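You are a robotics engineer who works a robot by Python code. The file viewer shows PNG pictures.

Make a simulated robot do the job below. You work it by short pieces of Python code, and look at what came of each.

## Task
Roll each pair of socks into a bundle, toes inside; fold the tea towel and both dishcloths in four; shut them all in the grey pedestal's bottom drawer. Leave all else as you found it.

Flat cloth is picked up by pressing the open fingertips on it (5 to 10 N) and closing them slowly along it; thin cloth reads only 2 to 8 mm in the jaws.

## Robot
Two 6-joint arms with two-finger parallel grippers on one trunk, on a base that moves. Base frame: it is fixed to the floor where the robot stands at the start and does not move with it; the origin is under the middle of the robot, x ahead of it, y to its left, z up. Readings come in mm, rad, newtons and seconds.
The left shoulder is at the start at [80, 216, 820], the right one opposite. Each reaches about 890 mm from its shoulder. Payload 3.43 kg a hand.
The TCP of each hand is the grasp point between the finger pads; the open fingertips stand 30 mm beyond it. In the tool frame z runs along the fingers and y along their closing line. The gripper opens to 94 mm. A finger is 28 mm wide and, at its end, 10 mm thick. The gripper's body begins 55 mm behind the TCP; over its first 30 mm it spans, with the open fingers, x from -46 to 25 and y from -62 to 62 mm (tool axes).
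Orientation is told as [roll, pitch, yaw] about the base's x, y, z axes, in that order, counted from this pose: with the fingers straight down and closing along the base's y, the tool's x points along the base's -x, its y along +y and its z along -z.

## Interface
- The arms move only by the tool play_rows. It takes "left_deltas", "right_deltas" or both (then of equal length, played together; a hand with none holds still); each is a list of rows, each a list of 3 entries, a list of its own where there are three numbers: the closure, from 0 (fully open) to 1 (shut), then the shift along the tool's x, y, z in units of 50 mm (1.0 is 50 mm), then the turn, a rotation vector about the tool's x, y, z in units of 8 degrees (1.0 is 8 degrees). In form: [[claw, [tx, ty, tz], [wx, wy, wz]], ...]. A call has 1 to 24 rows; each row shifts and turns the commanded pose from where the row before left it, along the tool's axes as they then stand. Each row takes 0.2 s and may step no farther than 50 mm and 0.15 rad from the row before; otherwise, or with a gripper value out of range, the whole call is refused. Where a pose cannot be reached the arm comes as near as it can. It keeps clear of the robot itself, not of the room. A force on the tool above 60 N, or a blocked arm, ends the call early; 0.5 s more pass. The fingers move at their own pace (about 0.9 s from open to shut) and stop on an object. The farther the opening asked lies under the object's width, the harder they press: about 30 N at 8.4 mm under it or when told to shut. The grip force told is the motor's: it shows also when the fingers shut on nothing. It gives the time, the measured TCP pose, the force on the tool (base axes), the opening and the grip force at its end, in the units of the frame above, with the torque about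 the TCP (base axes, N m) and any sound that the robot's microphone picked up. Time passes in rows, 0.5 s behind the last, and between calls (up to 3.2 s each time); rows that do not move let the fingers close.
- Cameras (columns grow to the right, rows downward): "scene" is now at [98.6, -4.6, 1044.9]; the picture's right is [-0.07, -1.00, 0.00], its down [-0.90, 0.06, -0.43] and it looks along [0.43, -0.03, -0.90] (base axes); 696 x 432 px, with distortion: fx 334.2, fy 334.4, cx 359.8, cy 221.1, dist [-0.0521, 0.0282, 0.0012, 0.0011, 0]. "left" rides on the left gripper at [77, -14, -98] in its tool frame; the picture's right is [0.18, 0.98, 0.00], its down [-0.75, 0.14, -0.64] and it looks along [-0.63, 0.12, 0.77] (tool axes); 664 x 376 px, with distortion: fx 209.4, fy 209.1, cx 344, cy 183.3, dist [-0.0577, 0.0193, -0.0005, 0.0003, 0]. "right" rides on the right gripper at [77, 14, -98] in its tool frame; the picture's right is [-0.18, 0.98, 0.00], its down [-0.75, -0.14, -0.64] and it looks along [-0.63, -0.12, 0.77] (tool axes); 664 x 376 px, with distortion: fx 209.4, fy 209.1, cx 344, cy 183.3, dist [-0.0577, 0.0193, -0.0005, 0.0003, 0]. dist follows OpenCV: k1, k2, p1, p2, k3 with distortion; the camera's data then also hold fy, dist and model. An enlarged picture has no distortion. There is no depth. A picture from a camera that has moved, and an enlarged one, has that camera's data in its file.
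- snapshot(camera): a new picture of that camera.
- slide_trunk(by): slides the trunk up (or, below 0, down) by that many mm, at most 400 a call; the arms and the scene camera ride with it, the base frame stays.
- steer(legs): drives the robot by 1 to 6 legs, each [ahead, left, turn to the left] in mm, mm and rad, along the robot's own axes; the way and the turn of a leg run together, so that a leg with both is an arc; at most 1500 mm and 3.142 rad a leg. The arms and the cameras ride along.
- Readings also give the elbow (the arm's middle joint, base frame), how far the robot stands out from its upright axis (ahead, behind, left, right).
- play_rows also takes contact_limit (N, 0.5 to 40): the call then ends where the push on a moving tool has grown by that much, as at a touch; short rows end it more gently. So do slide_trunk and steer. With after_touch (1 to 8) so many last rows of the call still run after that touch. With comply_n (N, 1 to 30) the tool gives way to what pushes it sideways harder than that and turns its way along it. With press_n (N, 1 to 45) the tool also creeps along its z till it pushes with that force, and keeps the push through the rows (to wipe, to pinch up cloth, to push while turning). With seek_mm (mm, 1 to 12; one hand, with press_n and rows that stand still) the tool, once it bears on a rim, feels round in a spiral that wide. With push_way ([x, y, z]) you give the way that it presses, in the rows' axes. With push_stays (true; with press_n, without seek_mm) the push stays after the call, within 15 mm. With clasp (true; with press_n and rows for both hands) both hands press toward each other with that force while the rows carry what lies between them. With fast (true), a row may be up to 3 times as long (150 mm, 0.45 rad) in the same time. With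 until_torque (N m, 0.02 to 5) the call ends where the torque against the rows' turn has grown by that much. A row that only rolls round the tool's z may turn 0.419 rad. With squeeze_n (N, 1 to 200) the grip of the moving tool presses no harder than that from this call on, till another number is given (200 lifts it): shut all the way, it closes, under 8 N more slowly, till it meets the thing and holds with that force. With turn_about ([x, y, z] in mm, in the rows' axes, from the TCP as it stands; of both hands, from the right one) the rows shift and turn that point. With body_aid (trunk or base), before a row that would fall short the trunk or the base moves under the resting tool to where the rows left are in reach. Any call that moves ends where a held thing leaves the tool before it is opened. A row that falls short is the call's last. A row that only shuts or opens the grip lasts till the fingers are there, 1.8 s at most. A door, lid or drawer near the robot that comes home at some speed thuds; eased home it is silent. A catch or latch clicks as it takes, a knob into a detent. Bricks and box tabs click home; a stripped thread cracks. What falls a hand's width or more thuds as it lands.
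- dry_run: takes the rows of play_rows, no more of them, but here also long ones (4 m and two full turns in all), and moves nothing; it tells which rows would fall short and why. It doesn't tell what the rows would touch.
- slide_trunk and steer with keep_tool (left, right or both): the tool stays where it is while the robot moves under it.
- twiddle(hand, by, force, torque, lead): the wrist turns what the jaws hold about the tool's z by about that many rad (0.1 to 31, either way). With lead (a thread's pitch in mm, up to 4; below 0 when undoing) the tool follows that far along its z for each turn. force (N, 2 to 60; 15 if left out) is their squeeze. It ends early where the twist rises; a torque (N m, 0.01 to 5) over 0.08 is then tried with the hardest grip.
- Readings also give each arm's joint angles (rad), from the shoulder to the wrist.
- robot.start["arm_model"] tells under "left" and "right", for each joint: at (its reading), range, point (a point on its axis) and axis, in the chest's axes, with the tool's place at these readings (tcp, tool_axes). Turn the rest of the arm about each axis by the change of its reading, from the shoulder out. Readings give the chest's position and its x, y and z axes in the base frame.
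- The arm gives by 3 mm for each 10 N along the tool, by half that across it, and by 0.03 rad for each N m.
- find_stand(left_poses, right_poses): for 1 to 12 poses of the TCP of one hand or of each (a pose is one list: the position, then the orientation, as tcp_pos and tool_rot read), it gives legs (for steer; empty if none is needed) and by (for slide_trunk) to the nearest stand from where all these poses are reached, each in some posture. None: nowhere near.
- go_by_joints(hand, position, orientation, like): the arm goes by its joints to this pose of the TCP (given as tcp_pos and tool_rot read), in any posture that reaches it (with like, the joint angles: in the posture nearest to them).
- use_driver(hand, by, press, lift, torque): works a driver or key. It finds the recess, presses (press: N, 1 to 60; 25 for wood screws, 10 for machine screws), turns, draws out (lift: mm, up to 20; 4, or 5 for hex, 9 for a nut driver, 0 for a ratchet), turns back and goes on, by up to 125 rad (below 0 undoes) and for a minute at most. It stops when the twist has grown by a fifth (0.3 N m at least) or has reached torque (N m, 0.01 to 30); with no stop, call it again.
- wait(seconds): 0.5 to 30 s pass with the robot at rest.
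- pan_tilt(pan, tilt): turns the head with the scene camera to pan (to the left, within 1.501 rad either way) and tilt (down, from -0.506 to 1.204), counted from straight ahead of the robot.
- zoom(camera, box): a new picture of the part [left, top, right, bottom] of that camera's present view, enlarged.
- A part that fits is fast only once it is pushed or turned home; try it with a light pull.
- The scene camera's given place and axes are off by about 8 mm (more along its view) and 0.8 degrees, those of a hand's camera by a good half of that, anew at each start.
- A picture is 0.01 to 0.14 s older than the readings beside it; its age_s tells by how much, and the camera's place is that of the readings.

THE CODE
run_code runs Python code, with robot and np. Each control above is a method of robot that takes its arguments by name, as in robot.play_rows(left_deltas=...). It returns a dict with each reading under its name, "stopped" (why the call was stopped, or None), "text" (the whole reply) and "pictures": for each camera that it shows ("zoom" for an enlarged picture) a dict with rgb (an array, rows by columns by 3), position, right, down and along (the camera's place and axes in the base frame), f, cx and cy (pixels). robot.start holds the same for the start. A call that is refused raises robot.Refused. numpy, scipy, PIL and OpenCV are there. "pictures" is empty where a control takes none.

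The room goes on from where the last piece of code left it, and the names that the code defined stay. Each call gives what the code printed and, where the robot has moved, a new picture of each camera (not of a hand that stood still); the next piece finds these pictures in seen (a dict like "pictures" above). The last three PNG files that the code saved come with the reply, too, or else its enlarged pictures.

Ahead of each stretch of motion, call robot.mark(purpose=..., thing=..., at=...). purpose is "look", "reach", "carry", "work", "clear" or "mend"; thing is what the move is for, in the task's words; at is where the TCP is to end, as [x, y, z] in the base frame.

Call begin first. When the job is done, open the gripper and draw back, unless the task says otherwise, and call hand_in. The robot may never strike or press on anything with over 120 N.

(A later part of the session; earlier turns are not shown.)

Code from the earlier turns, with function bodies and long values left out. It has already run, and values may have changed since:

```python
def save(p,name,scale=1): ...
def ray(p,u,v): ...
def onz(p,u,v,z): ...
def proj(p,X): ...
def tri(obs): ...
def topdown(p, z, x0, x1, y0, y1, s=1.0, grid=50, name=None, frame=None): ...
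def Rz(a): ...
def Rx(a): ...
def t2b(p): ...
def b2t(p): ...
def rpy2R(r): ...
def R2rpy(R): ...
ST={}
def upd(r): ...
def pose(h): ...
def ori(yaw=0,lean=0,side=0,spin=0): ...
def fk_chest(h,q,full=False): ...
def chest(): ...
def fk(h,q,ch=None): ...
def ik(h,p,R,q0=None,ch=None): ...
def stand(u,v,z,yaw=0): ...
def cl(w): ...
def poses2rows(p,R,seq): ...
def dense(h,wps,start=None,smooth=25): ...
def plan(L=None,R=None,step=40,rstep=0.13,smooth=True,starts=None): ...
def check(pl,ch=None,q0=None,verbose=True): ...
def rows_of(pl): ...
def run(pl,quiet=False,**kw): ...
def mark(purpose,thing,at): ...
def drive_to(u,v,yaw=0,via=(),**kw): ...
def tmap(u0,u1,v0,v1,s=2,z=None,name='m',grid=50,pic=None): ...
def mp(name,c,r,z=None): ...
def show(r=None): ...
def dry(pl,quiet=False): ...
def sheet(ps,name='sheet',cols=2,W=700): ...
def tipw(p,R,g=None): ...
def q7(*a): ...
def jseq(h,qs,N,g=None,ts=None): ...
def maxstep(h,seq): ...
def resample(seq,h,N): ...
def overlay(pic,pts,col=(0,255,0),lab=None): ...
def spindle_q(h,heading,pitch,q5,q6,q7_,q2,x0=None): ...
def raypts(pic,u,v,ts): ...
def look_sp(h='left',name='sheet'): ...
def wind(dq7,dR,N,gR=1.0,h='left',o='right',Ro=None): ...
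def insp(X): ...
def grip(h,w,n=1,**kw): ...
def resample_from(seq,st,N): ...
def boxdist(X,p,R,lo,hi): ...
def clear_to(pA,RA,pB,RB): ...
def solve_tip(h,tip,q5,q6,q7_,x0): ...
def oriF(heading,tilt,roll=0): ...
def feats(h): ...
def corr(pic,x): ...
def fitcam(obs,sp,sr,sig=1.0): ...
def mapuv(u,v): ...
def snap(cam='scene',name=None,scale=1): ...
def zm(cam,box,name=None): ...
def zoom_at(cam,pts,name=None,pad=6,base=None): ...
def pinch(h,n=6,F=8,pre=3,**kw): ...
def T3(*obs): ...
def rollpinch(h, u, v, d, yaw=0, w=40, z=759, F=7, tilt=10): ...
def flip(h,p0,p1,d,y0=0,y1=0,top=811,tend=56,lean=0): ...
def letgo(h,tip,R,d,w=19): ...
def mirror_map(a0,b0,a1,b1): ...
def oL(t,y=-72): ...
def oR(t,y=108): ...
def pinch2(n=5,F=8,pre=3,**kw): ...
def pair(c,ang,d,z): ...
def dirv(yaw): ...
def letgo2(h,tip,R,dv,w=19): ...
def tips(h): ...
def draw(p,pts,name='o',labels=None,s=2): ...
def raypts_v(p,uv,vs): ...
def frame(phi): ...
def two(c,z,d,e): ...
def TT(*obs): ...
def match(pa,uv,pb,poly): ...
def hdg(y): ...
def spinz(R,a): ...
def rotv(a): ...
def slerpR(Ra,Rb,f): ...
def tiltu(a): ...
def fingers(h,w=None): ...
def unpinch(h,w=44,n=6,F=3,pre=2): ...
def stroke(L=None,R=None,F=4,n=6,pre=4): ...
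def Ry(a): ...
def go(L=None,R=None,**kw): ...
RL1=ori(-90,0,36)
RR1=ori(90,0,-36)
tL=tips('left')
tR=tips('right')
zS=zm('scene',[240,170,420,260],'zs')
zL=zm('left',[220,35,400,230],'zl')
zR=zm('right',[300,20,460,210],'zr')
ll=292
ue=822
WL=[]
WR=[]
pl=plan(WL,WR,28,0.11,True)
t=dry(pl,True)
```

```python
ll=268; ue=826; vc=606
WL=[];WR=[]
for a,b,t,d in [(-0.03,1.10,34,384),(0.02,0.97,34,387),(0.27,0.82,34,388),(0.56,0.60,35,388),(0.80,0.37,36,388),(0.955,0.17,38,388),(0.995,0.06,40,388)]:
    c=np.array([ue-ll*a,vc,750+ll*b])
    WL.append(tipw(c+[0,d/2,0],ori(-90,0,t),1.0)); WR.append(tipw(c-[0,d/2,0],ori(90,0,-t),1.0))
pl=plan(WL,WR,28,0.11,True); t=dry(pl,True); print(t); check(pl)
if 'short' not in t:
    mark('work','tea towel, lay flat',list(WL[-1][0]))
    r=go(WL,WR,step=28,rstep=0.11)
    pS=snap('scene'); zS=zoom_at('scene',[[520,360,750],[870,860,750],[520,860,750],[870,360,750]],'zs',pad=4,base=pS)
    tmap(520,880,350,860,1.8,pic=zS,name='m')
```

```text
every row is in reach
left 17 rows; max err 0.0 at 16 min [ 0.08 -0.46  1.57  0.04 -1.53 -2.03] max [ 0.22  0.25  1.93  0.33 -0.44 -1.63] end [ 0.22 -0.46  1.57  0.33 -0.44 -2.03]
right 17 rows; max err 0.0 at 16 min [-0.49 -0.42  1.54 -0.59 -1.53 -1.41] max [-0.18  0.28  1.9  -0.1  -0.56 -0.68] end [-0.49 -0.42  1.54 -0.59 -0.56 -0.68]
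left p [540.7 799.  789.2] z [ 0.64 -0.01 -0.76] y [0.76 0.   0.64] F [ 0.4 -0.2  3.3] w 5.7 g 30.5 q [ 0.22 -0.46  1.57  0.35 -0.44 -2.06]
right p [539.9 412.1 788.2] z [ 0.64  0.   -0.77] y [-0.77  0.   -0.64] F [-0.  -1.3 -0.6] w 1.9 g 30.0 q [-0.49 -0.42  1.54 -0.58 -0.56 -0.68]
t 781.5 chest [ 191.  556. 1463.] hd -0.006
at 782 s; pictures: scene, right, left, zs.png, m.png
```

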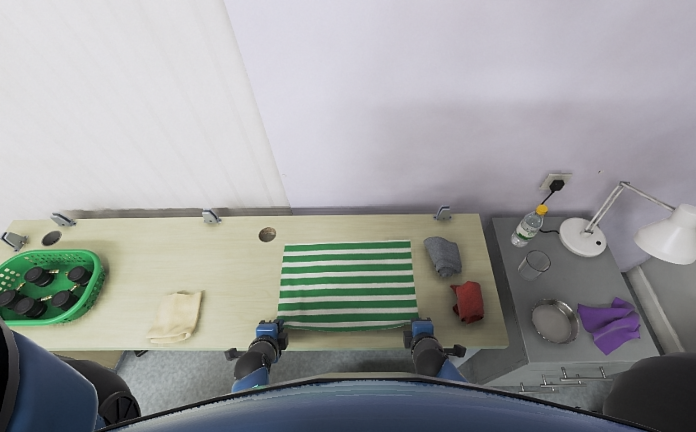

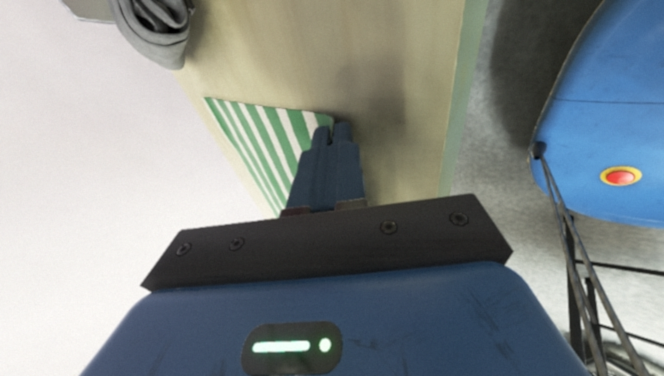

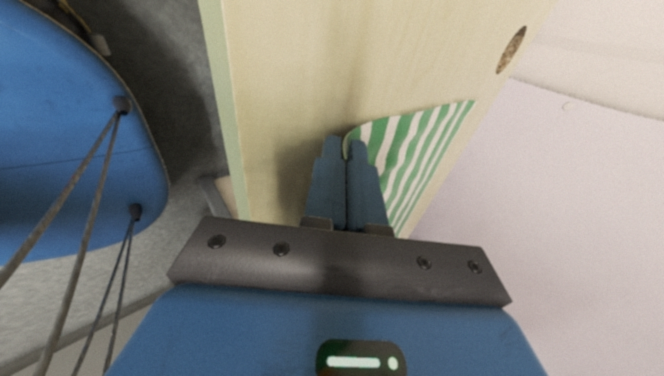

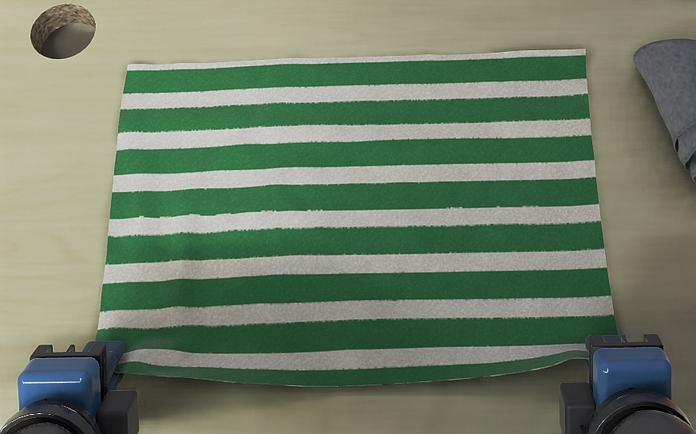

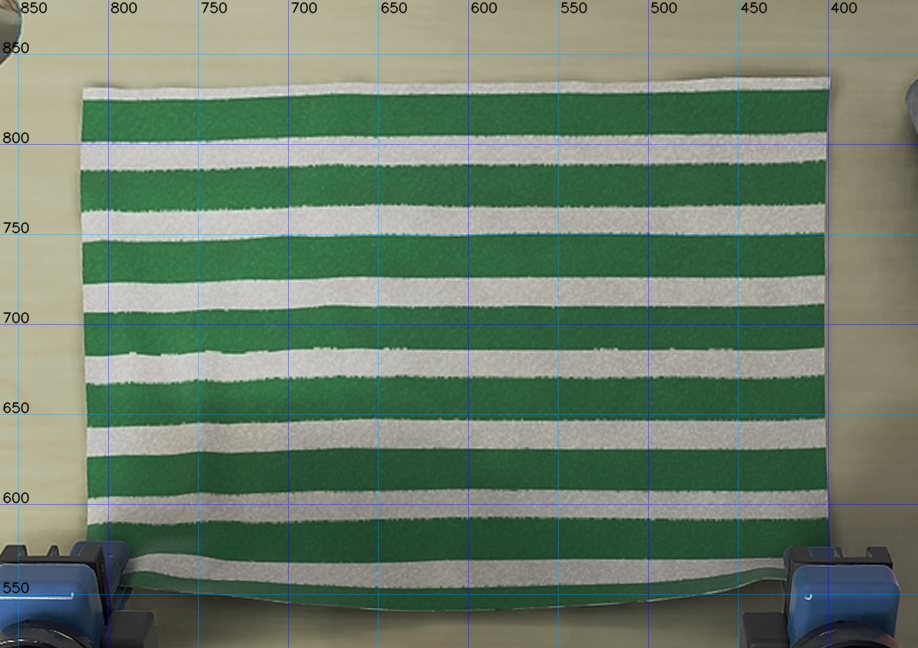

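```python
mark('work','tea towel, first fold',[820,411,788])
r=upd(robot.slide_trunk(by=-175,keep_tool='both')); print(r['stopped'],tips('left'),tips('right'))
WL=[];WR=[]
for u,z,t,d in [(578,805,36,389),(622,846,28,390),(688,866,18,391),(750,842,6,391),(795,796,-5,391)]:
    WL.append(tipw([u-2,607+d/2,z],ori(-90,0,t),1.0)); WR.append(tipw([u+2,607-d/2,z],ori(90,0,-t),1.0))
pl=plan(WL,WR,22,0.11,True); t=dry(pl,True); print(t); check(pl)
if 'short' not in t:
    r=go(WL,WR,step=22,rstep=0.11)
    pS=snap('scene'); zS=zoom_at('scene',[[620,360,750],[870,860,750],[620,860,750],[870,360,750]],'zs',pad=4,base=pS)
    zR=zm('right',[230,30,520,200],'zr'); zL=zm('left',[170,40,460,210],'zl')
```

```text
None [559.676 798.607 766.555] [559.372 411.971 765.594]
every row is in reach
left 15 rows; max err 0.0 at 14 min [ 0.07 -0.58  1.21 -0.01 -1.95 -1.8 ] max [ 0.21  0.56  2.34  0.15 -1.04 -1.63] end [ 0.07  0.56  1.21 -0.01 -1.86 -1.63]
right 15 rows; max err 0.0 at 0 min [-0.45 -0.52  1.15 -0.3  -1.93 -1.44] max [-0.14  0.6   2.31  0.01 -1.12 -1.08] end [-0.14  0.6   1.15  0.01 -1.83 -1.44]
left p [796.6 802.6 825.9] z [-0.09  0.   -1.  ] y [ 1.    0.   -0.09] F [-0.9  2.  -0.9] w 5.2 g 29.7 q [ 0.07  0.56  1.21 -0.01 -1.86 -1.63]
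right p [800.1 410.7 825.1] z [-0.09  0.01 -1.  ] y [-1.    0.    0.09] F [-0.3  1.6 -1.6] w 1.9 g 29.9 q [-0.14  0.6   1.15  0.02 -1.83 -1.44]
t 788.4 chest [ 191.  556. 1290.] hd -0.006
at 788 s; pictures: scene, right, left, zs.png, zr.png, zl.png
```

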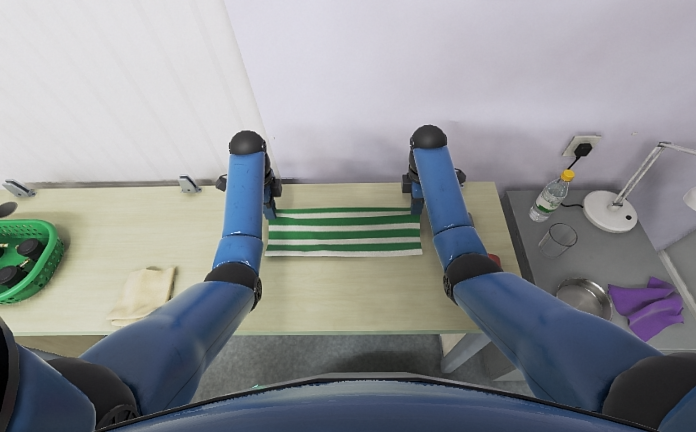

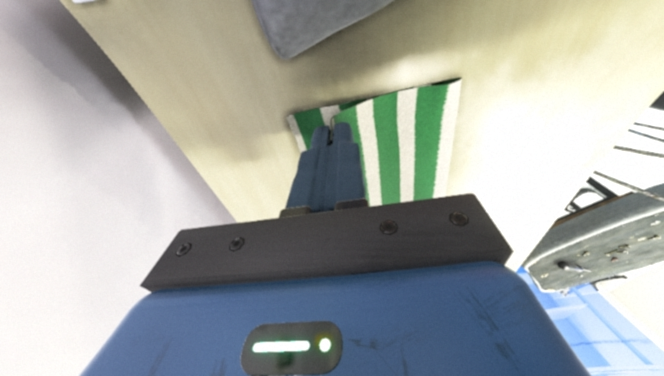

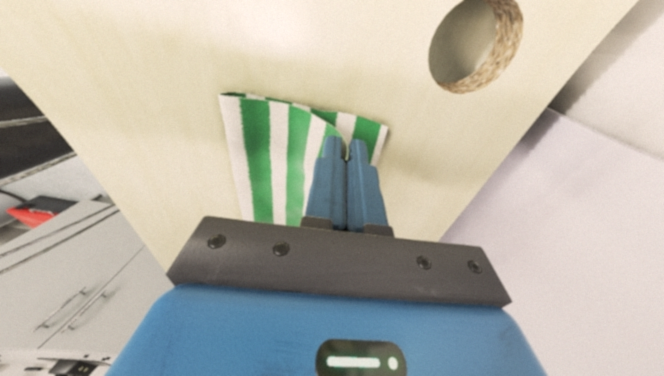

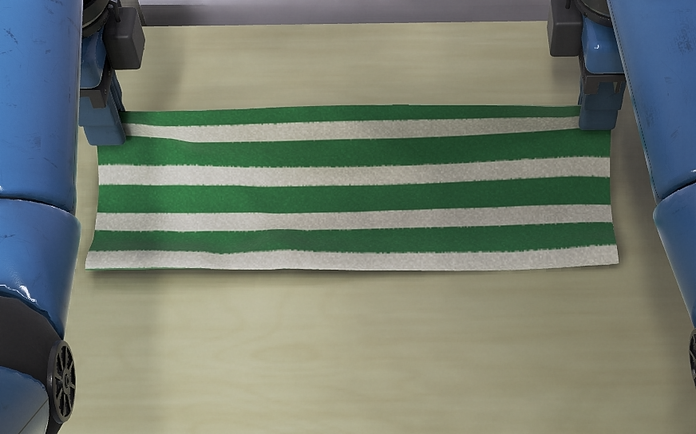

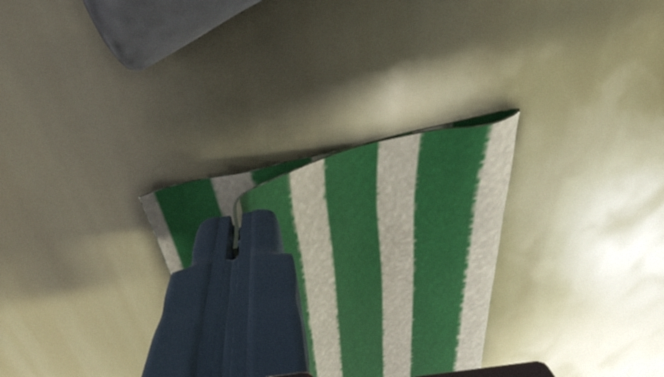

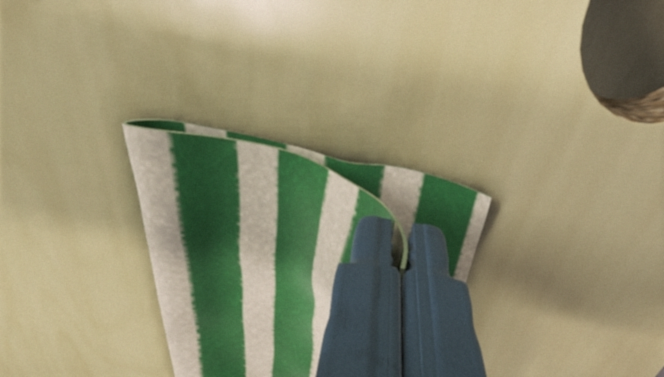

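```python
A=b2t(onz(zL,492,198,752)); Bc=b2t(onz(zR,140,198,752)); print(A,Bc)
for h,z_,q in (('left',zL,(404,267)),('right',zR,(236,250))):
    o,d=ray(z_,*q); o=b2t(o); d=b2t(d); p,R=pose(h); t=p+30*R[:,2]
    s=-(o-t)@R[:,1]/(d@R[:,1]); print(h,(R.T@(o+s*d-t)).round(1))
print('fold ends',b2t(onz(zL,123,124,756)),b2t(onz(zR,519,111,756)))
```

```text
[827.171 811.865 752.   ] [835.119 402.275 752.   ]
left [ 13.6   0.  -25.2]
right [ 13.2   0.  -23.5]
fold ends [685.049 810.883 756.   ] [693.118 401.139 756.   ]
at 788 s; pictures: none, as the robot has not moved
```

```python
RL=ori(-90,0,-13); RR_=ori(90,0,13)
tL=np.array([800,801,759.]); tR=np.array([808,412,759.])
r=go([tipw([799,801.5,775],ori(-90,0,-10),1.0),tipw(tL,RL,1.0)],[tipw([805,411.5,775],ori(90,0,10),1.0),tipw(tR,RR_,1.0)],step=12,quiet=True)
mark('clear','tea towel',[800,380,860])
WL=[tipw(tL+[0,0,1],RL,cl(14)),tipw(tL+[0,0,3],RL,cl(26)),tipw(tL+[0,0,5],RL,cl(30)),tipw(tL+[1,0,14],RL,cl(30)),tipw(tL+[2,0,32],ori(-90,0,-10),cl(30)),tipw(tL+[-5,20,66],ori(-85,0,0),cl(30))]
WR=[tipw(tR+[0,0,1],RR_,cl(14)),tipw(tR+[0,0,3],RR_,cl(26)),tipw(tR+[0,0,5],RR_,cl(30)),tipw(tR+[1,0,14],RR_,cl(30)),tipw(tR+[2,0,32],ori(90,0,10),cl(30)),tipw(tR+[-5,-15,70],ori(85,0,0),cl(30))]
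r=go(WL,WR,step=20,rstep=0.12,smooth=False)
pS=snap('scene'); zS=zoom_at('scene',[[640,360,750],[870,860,750],[640,860,750],[870,360,750]],'zs',pad=4,base=pS)
tmap(640,880,360,850,1.9,pic=zS,name='m')
```

```text
left p [795.5 821.4 854.5] z [-0.  0. -1.] y [1.   0.08 0.  ] F [-3.2  0.7 -0.1] w 30.1 g 0.0 q [ 0.1   0.52  1.38 -0.   -1.9  -1.59]
right p [803.4 397.  856.9] z [ 0. -0. -1.] y [-1.    0.09 -0.  ] F [-1.2 -0.3 -0.9] w 29.8 g 0.0 q [-0.12  0.55  1.32 -0.   -1.87 -1.37]
t 791.4 chest [ 192.  556. 1290.] hd -0.006
at 791 s; pictures: scene, right, left, zs.png, m.png
```

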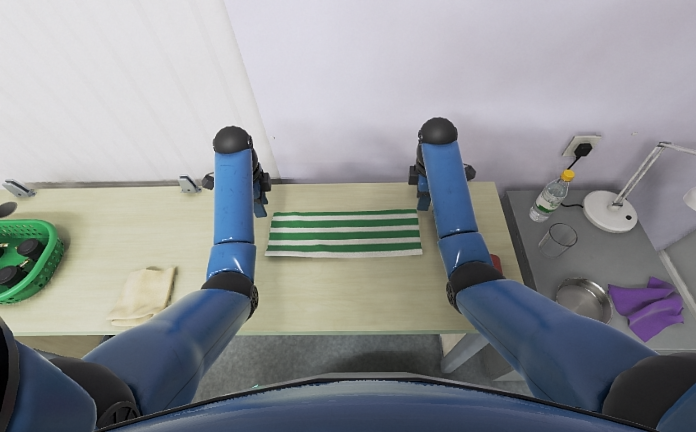

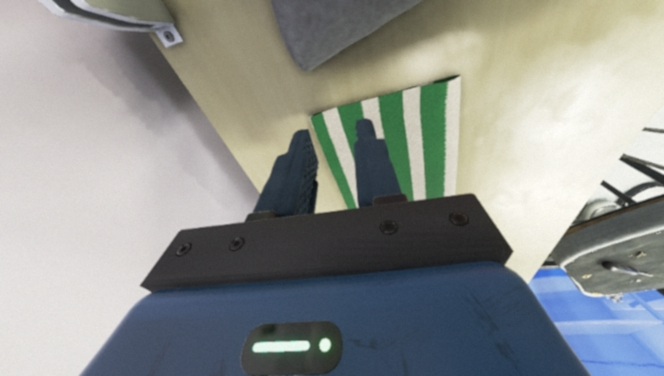

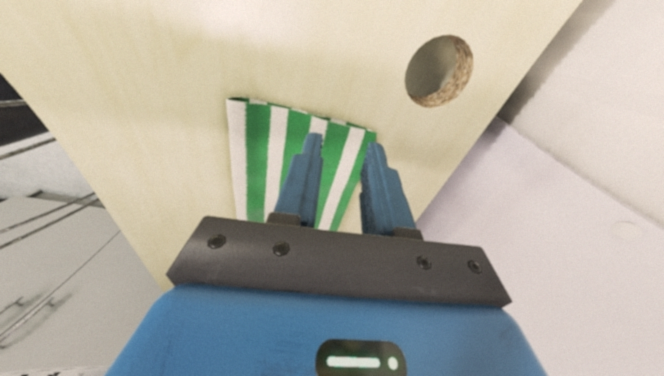

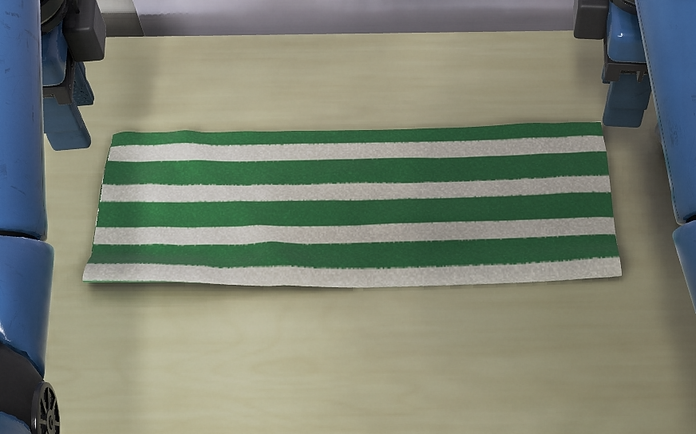

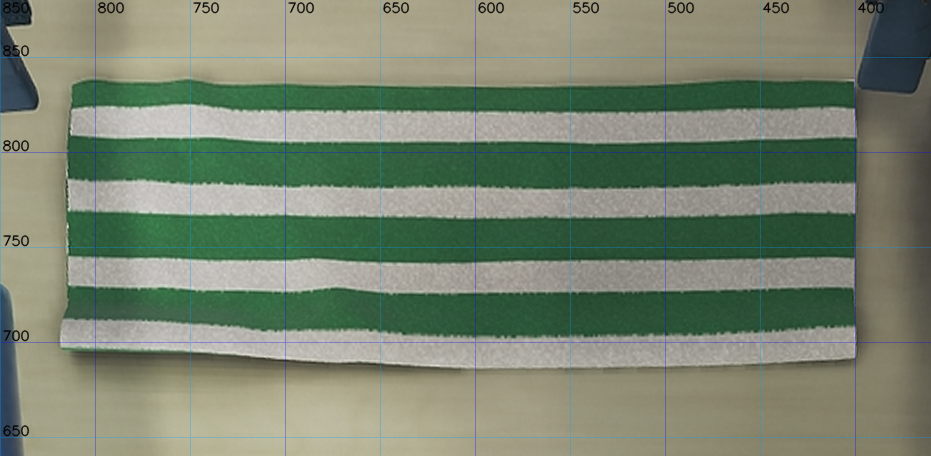

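```python
Rp=ori(0,0,0)
WL=[tipw([785,740,828],ori(-55,0,0),cl(45)),tipw([768,650,815],ori(-18,0,0),cl(56)),tipw([761,608,785],Rp,cl(56)),tipw([761,607,755],Rp,cl(56))]
WR=[tipw([775,360,850],ori(65,6,0),cl(30)),tipw([735,325,872],ori(42,15,0),cl(30)),tipw([690,295,885],ori(20,24,0),cl(30)),tipw([660,280,890],ori(8,28,0),cl(30))]
mark('reach','tea towel, centre line',[761,607,784])
r=go(WL,WR,step=26,rstep=0.14,quiet=True)
mark('work','tea towel, second fold',[761,607,990])
pinch('left',n=9,F=8)
zL=zm('left',[230,0,460,190],'zl')
```

```text
pinch left [761.1 607.  782.2] w 3.1 g 30.2 F [-0.4  0.1  7.8]
at 800 s; pictures: scene, right, left, zl.png
```

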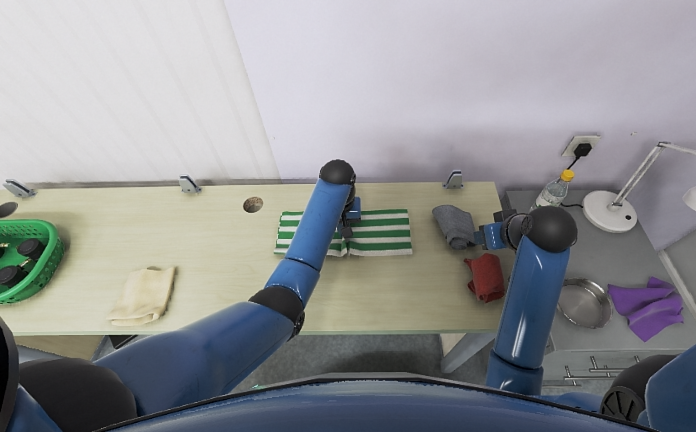

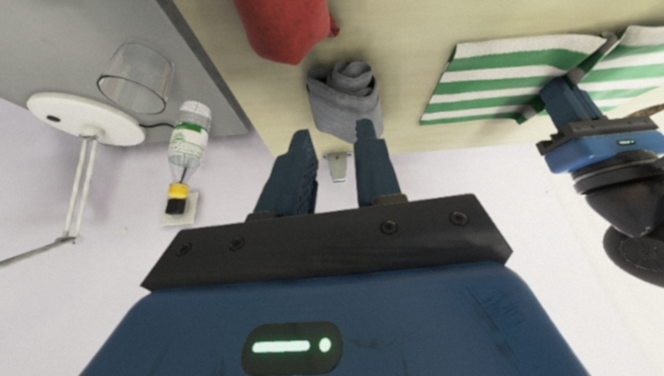

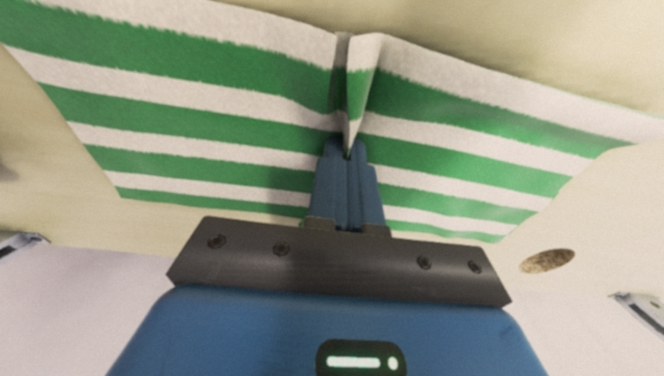

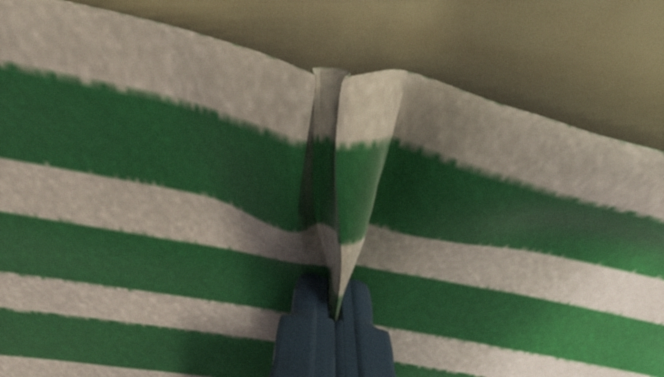

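```python
r=upd(robot.slide_trunk(by=90)); print(tips('left'),ST['left_grip_width'])
pR=snap('right'); zR=zoom_at('right',[[680,420,750],[840,800,750],[680,607,860],[840,607,860],[840,420,750]],'zr',pad=8,base=pR)
zL=zm('left',[200,0,500,230],'zl')
```

```text
[760.652 606.9   838.201] 3.1
at 801 s; pictures: scene, right, left, zr.png, zl.png
```

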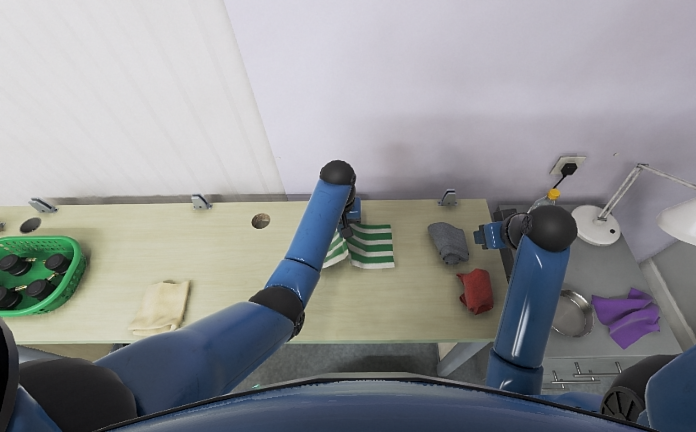

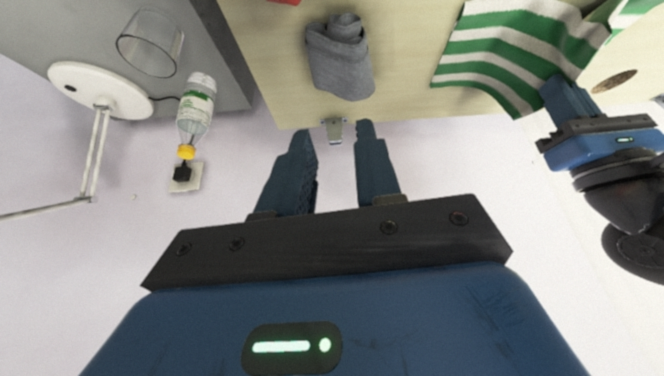

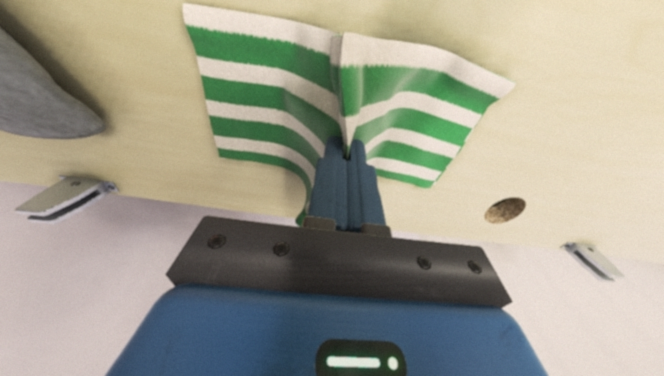

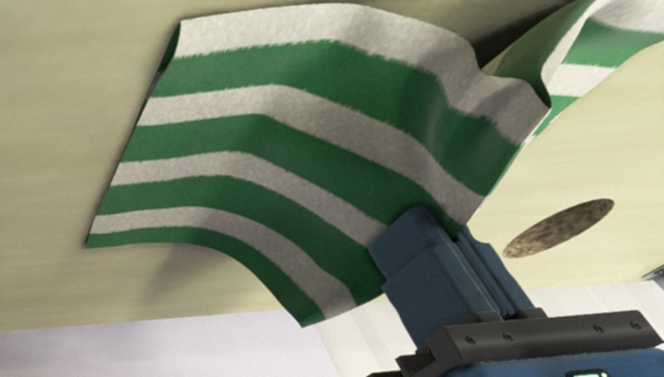

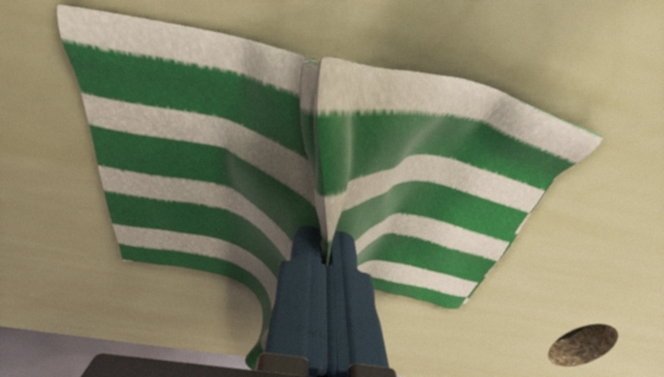

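```python
r=upd(robot.slide_trunk(by=122)); print(tips('left'),ST['left_grip_width'],chest()[0])
pR=snap('right'); zR=zoom_at('right',[[670,560,760],[850,660,760],[670,607,990],[850,607,990],[850,560,760]],'zr',pad=8,base=pR)
zL=zm('left',[260,0,440,200],'zl'); zS=zoom_at('scene',[[660,520,750],[850,700,950],[660,700,750],[850,520,950]],'zs',pad=4)
```

```text
[760.732 606.784 960.501] 3.1 [ 191.203  555.85  1499.9  ]
at 805 s; pictures: scene, right, left, zr.png, zl.png, zs.png
```

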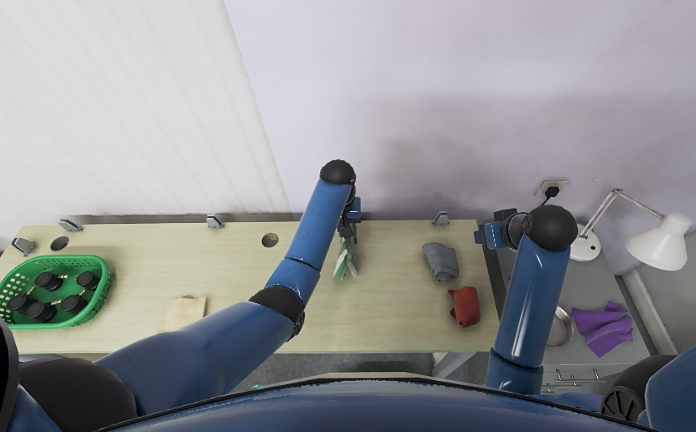

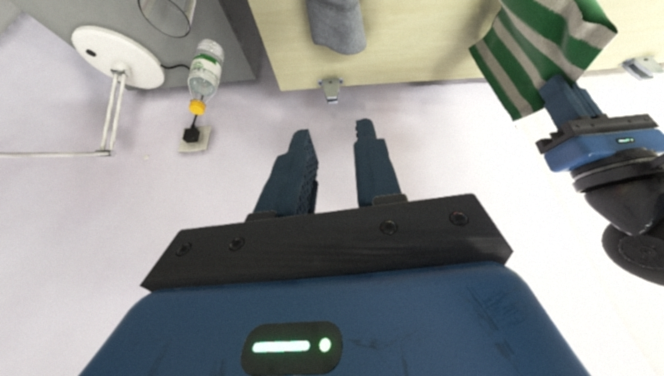

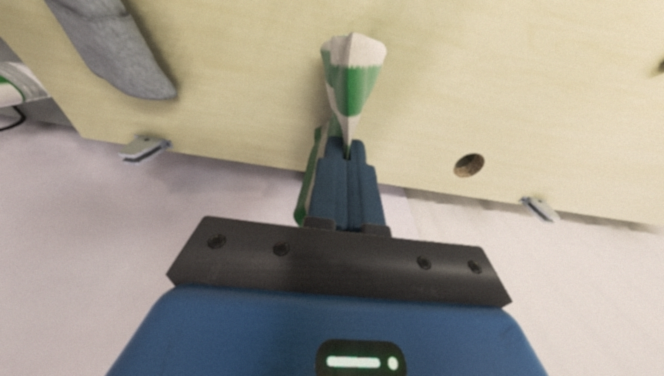

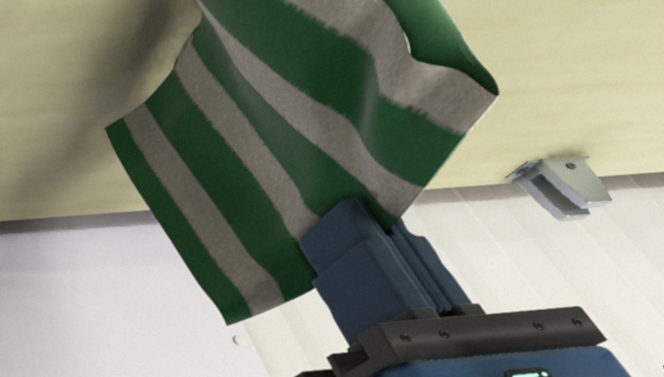

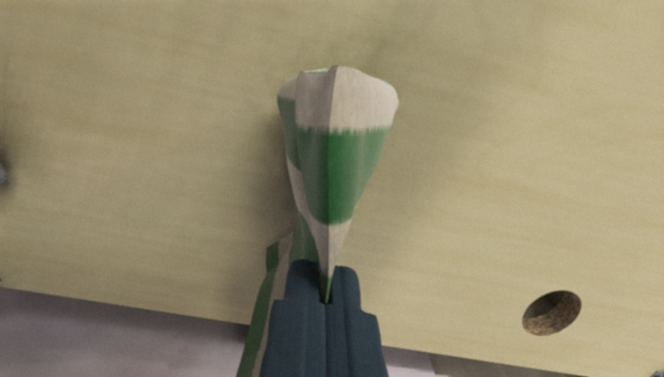

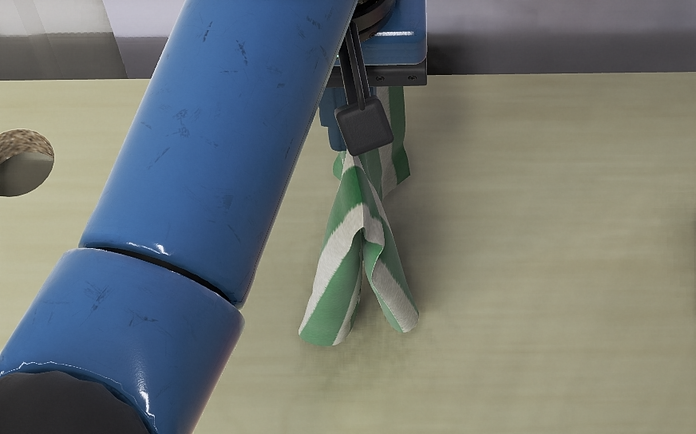

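```python
W1=[tipw([690,770,965],ori(0,0,0),1.0),tipw([610,940,964],ori(0,0,0),1.0),tipw([578,1012,955],ori(0,0,2),1.0)]
W2=[tipw([580,1008,930],ori(0,0,5),1.0),tipw([590,975,900],ori(0,0,16),1.0),tipw([596,925,850],ori(0,0,30),1.0),tipw([598,875,800],ori(0,0,43),1.0),tipw([598,843,773],ori(0,0,51),1.0),tipw([598,828,763],ori(0,0,54),1.0)]
pl=plan(W1+W2,None,36,0.13,True); check(pl)
mark('carry','tea towel, folded',[598,804,781])
r=go(W1,None,step=32,rstep=0.13,quiet=True)
r=go(W2,None,step=20,rstep=0.11)
pS=snap('scene'); zS=zoom_at('scene',[[490,780,750],[700,1060,750],[490,1060,750],[700,780,750]],'zs',pad=4,base=pS)
zL=zm('left',[260,0,520,220],'zl')
```

```text
left 21 rows; max err 7.5 at 20 min [-0.38 -0.06  0.22 -0.9  -1.87 -0.62] max [ 0.62  0.43  1.8   0.   -1.25  0.95] end [-0.38  0.43  0.22 -0.9  -1.25  0.95]
left 15 rows; max err 7.5 at 14 min [-0.38 -0.06  0.22 -0.9  -1.74 -0.63] max [ 0.63  0.43  1.72 -0.06 -1.25  0.95] end [-0.38  0.43  0.22 -0.9  -1.25  0.95]
Traceback (most recent call last):
  File "code292", line 6, in <module>
    r=go(W2,None,step=20,rstep=0.11)
  File "code258", line 6, in go
    return _go2(L,R,**kw)
  File "code181", line 7, in go
    r=_go(L,R,**kw)
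  File "code17", line 14, in go
    check(pl); raise RuntimeError(t)
               ^^^^^^^^^^^^^^^^^^^^^
RuntimeError: left hand would fall short: row 15 (row 15: the arm is stretched; short by 9.0 mm and 0.017 rad; the last pose is in reach with the trunk moved by -100.0 mm; with body_aid the robot looks for a place from which the rows are in reach)
at 808 s; pictures: scene, left
```

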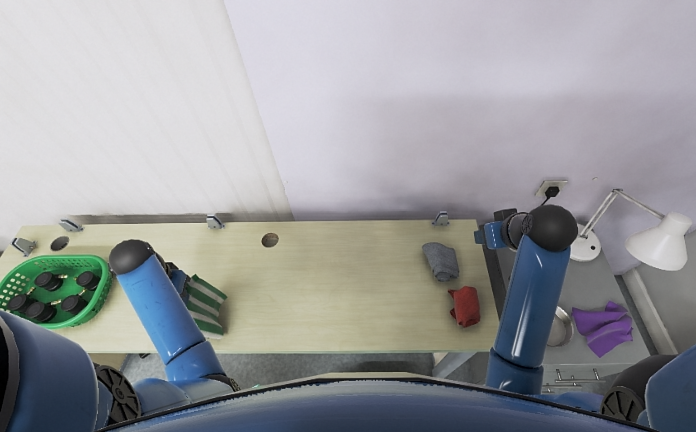

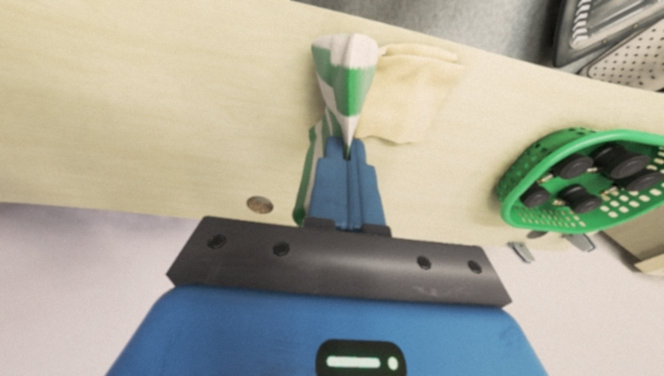

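```python
r=upd(robot.slide_trunk(by=-26)); print(tips('left'))
W2=[tipw([589,978,902],ori(0,0,15),1.0),tipw([595,925,850],ori(0,0,29),1.0),tipw([596,875,800],ori(0,0,41),1.0),tipw([596,843,773],ori(0,0,48),1.0),tipw([596,828,763],ori(0,0,51),1.0)]
r=go(W2,None,step=20,rstep=0.11)
pS=snap('scene'); zS=zoom_at('scene',[[490,780,750],[700,1060,750],[490,1060,750],[700,780,750]],'zs',pad=4,base=pS)
zL=zm('left',[260,0,520,220],'zl')
```

```text
[ 576.021 1011.804  928.92 ]
left p [595.4 804.  781.4] z [-0.01  0.78 -0.63] y [0.   0.63 0.78] F [ 0.6  2.7 -0.3] w 3.1 g 29.4 q [-0.36  0.21  0.73 -0.82 -1.43  0.7 ]
right p [ 645.4  278.1 1102.7] z [ 0.47  0.06 -0.88] y [-0.14  0.99 -0.  ] F [-0.9 -0.3 -0.2] w 29.8 g 0.1 q [ 0.25 -0.04  2.3   0.19 -1.8  -0.31]
t 815.4 chest [ 192.  555. 1474.] hd -0.006
at 816 s; pictures: scene, right, left, zs.png, zl.png
```

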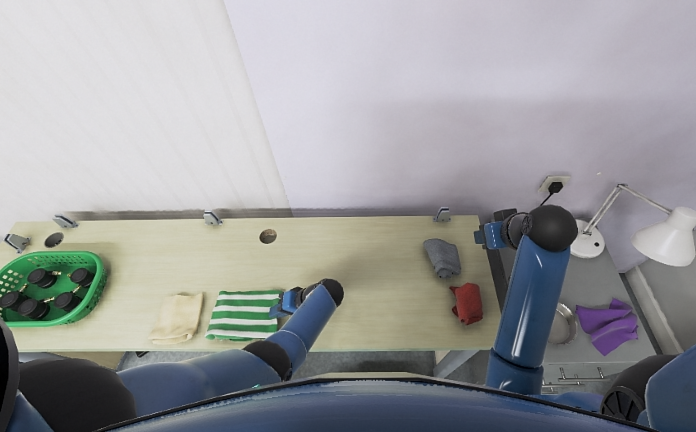

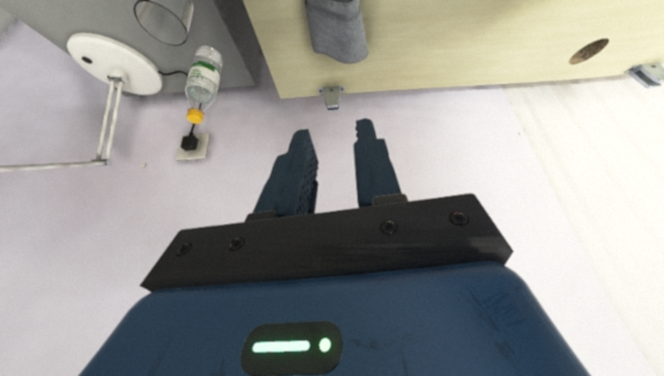

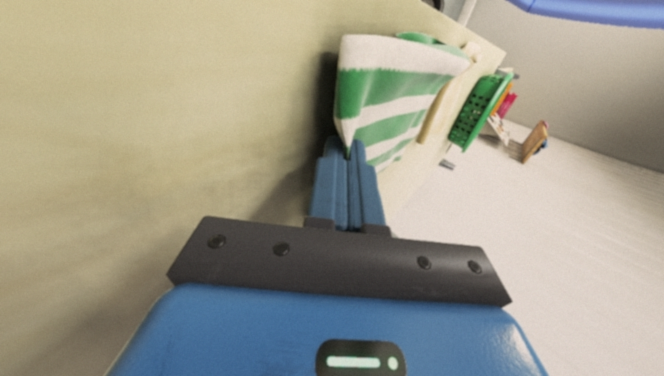

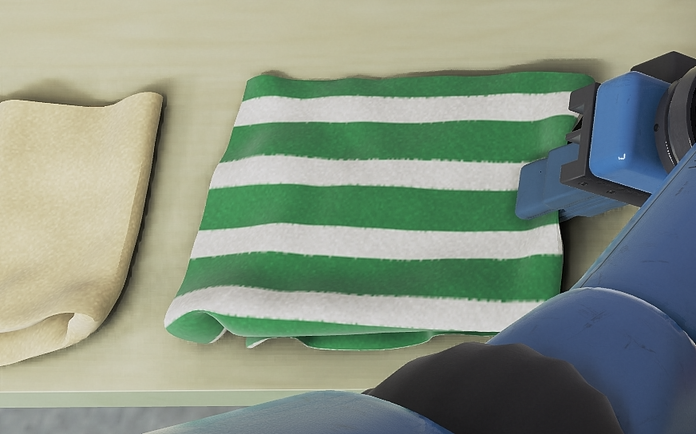

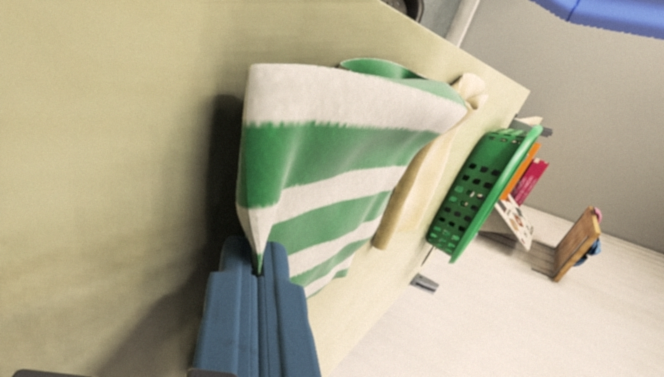

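```python
zS=zoom_at('scene',[[500,860,750],[580,1040,750],[500,1040,750],[580,860,750]],'zs',pad=2,base=pS)
zL=zm('left',[380,15,480,85],'zl')
```

```text
at 817 s; pictures: zs.png, zl.png
```

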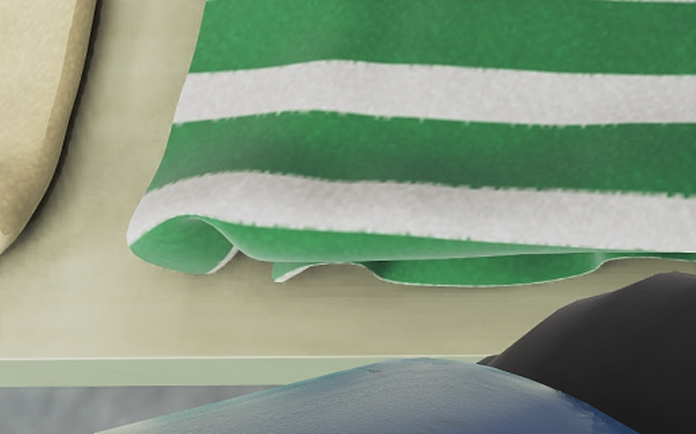

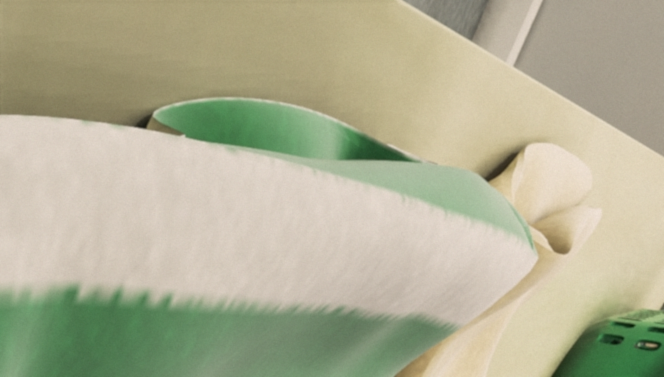

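```python
tL=tips('left'); Rr=ori(0,0,51)
W=[tipw(tL+[0,0,2],Rr,cl(12)),tipw(tL+[0,0,4],Rr,cl(18)),tipw(tL+[0,-3,4],Rr,cl(18)),tipw(tL+[0,-18,6],ori(0,0,50),cl(18)),tipw(tL+[0,-40,16],ori(0,0,46),cl(18))]
mark('clear','tea towel',[560,760,990])
r=go(W,None,step=14,smooth=False,quiet=True)
r=go([tipw([590,750,840],ori(0,10,28),cl(24)),tipw([600,720,940],ori(-15,40,6),cl(30))],None,step=30,quiet=True)
pS=snap('scene'); zS=zoom_at('scene',[[490,780,750],[700,1200,750],[490,1200,750],[700,780,750]],'zs',pad=4,base=pS)
tmap(490,700,780,1220,2.2,pic=zS,name='m')
zP=zm('scene',[555,280,665,375],'zp')
```

```text
at 820 s; pictures: scene, left, zs.png, m.png, zp.png
```

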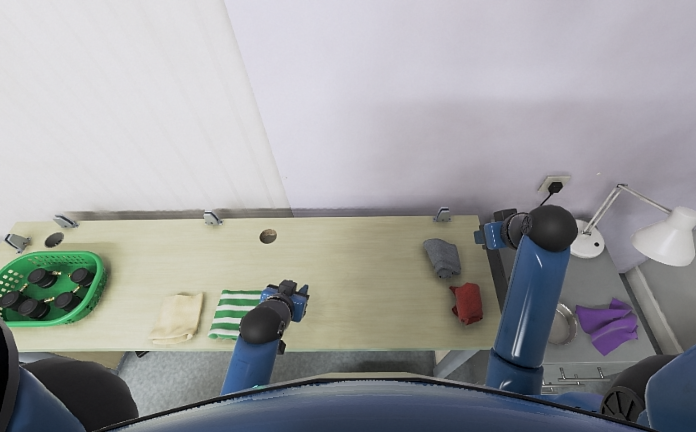

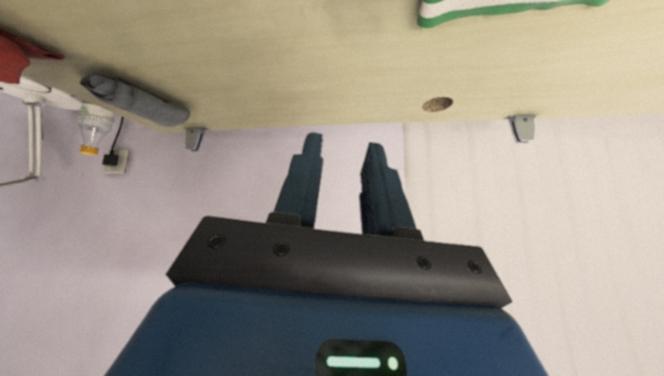

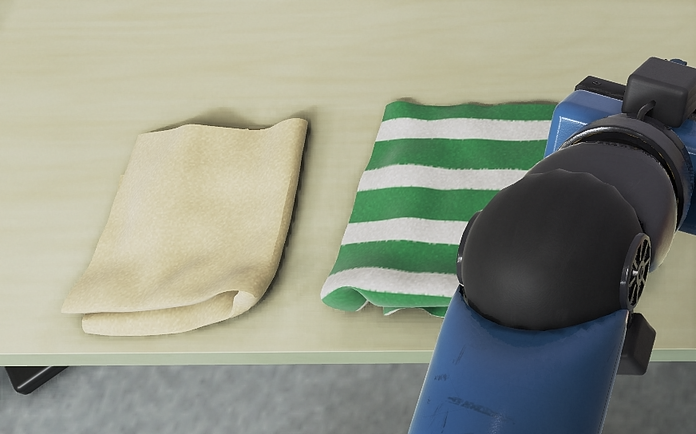

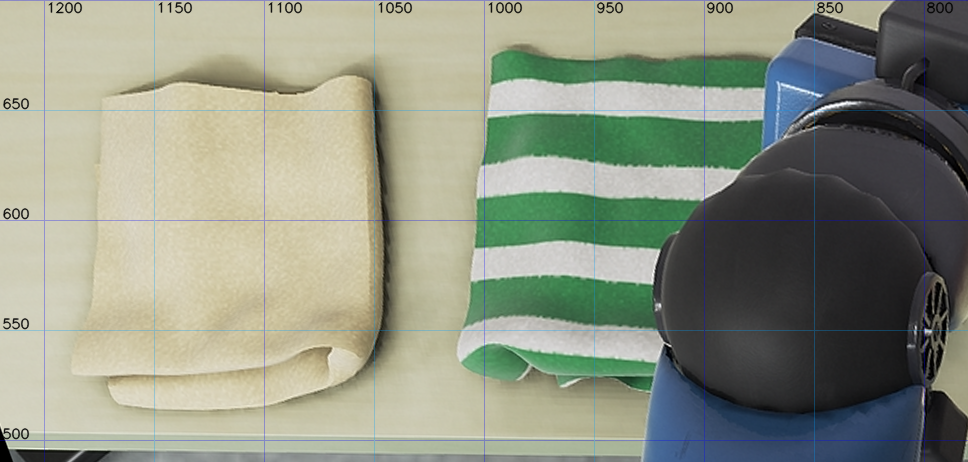

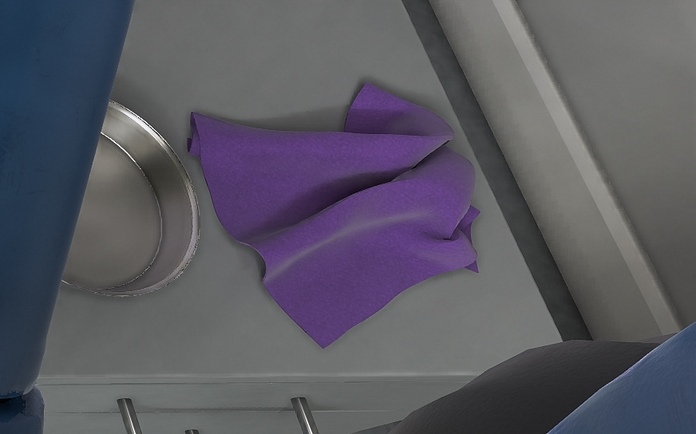

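```python
zP2=zm('scene',[520,200,696,410],'zp2')
tmap(430,760,-440,-100,2.5,z=587,pic=zP,name='m')
```

```text
at 820 s; pictures: zp2.png, m.png
```

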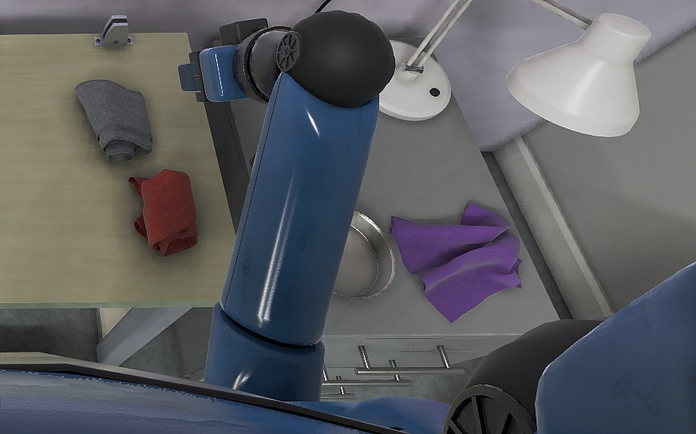

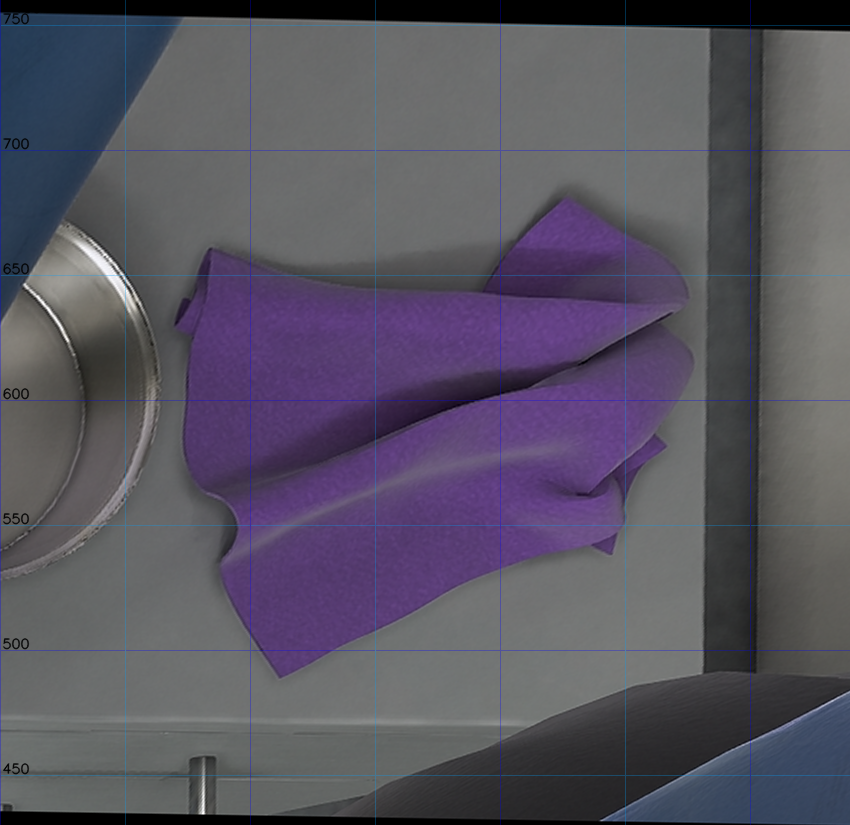

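```python
mark('reach','purple dishcloth',[530,-226,690])
r=go([tipw([600,735,1020],ori(-20,55,0),cl(30)),tipw([610,760,1090],ori(-20,66,0),cl(30))],[tipw([630,250,1050],ori(20,20,0),1.0),tipw([590,200,1010],ori(30,14,0),1.0)],step=30,quiet=True)
r=upd(robot.steer(legs=[[0,-250,0]])); print(r['stopped']); show(r)
WR=[tipw([555,-140,950],ori(38,8,0),1.0),tipw([530,-222,870],ori(42,0,0),1.0)]
pl=plan(None,WR,34,0.13,True); t=dry(pl,True); print(t); check(pl)
```

```text
left 5 rows; max err 0.0 at 1 min [-0.02 -0.59  2.2   0.19 -1.   -0.96] max [ 0.44 -0.54  2.38  0.87 -0.88 -0.35] end [ 0.44 -0.58  2.38  0.87 -1.   -0.96]
right 5 rows; max err 0.0 at 0 min [ 0.31 -0.03  2.12  0.22 -1.97 -0.97] max [ 0.54 -0.02  2.28  0.25 -1.85 -0.43] end [ 0.54 -0.03  2.12  0.23 -1.97 -0.97]
Traceback (most recent call last):
  File "code297", line 2, in <module>
    r=go([tipw([600,735,1020],ori(-20,55,0),cl(30)),tipw([610,760,1090],ori(-20,66,0),cl(30))],[tipw([630,250,1050],ori(20,20,0),1.0),tipw([590,200,1010],ori(30,14,0),1.0)],step=30,quiet=True)
  File "code258", line 6, in go
    return _go2(L,R,**kw)
  File "code181", line 7, in go
    r=_go(L,R,**kw)
  File "code17", line 14, in go
    check(pl); raise RuntimeError(t)
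               ^^^^^^^^^^^^^^^^^^^^^
RuntimeError: left hand would fall short: row 4, 5 (row 4: the arm would meet the robot's body; short by 25.0 mm and 0.07 rad; no clear posture reaches the last pose from here; it does with the base 71.0 mm ahead and 71.0 to the left; it does with the tool turned by [0.052, 0.262, 0.0] rad about the base axes; with body_aid the robot looks for a place from which the rows are in reach)
at 820 s; pictures: scene
```

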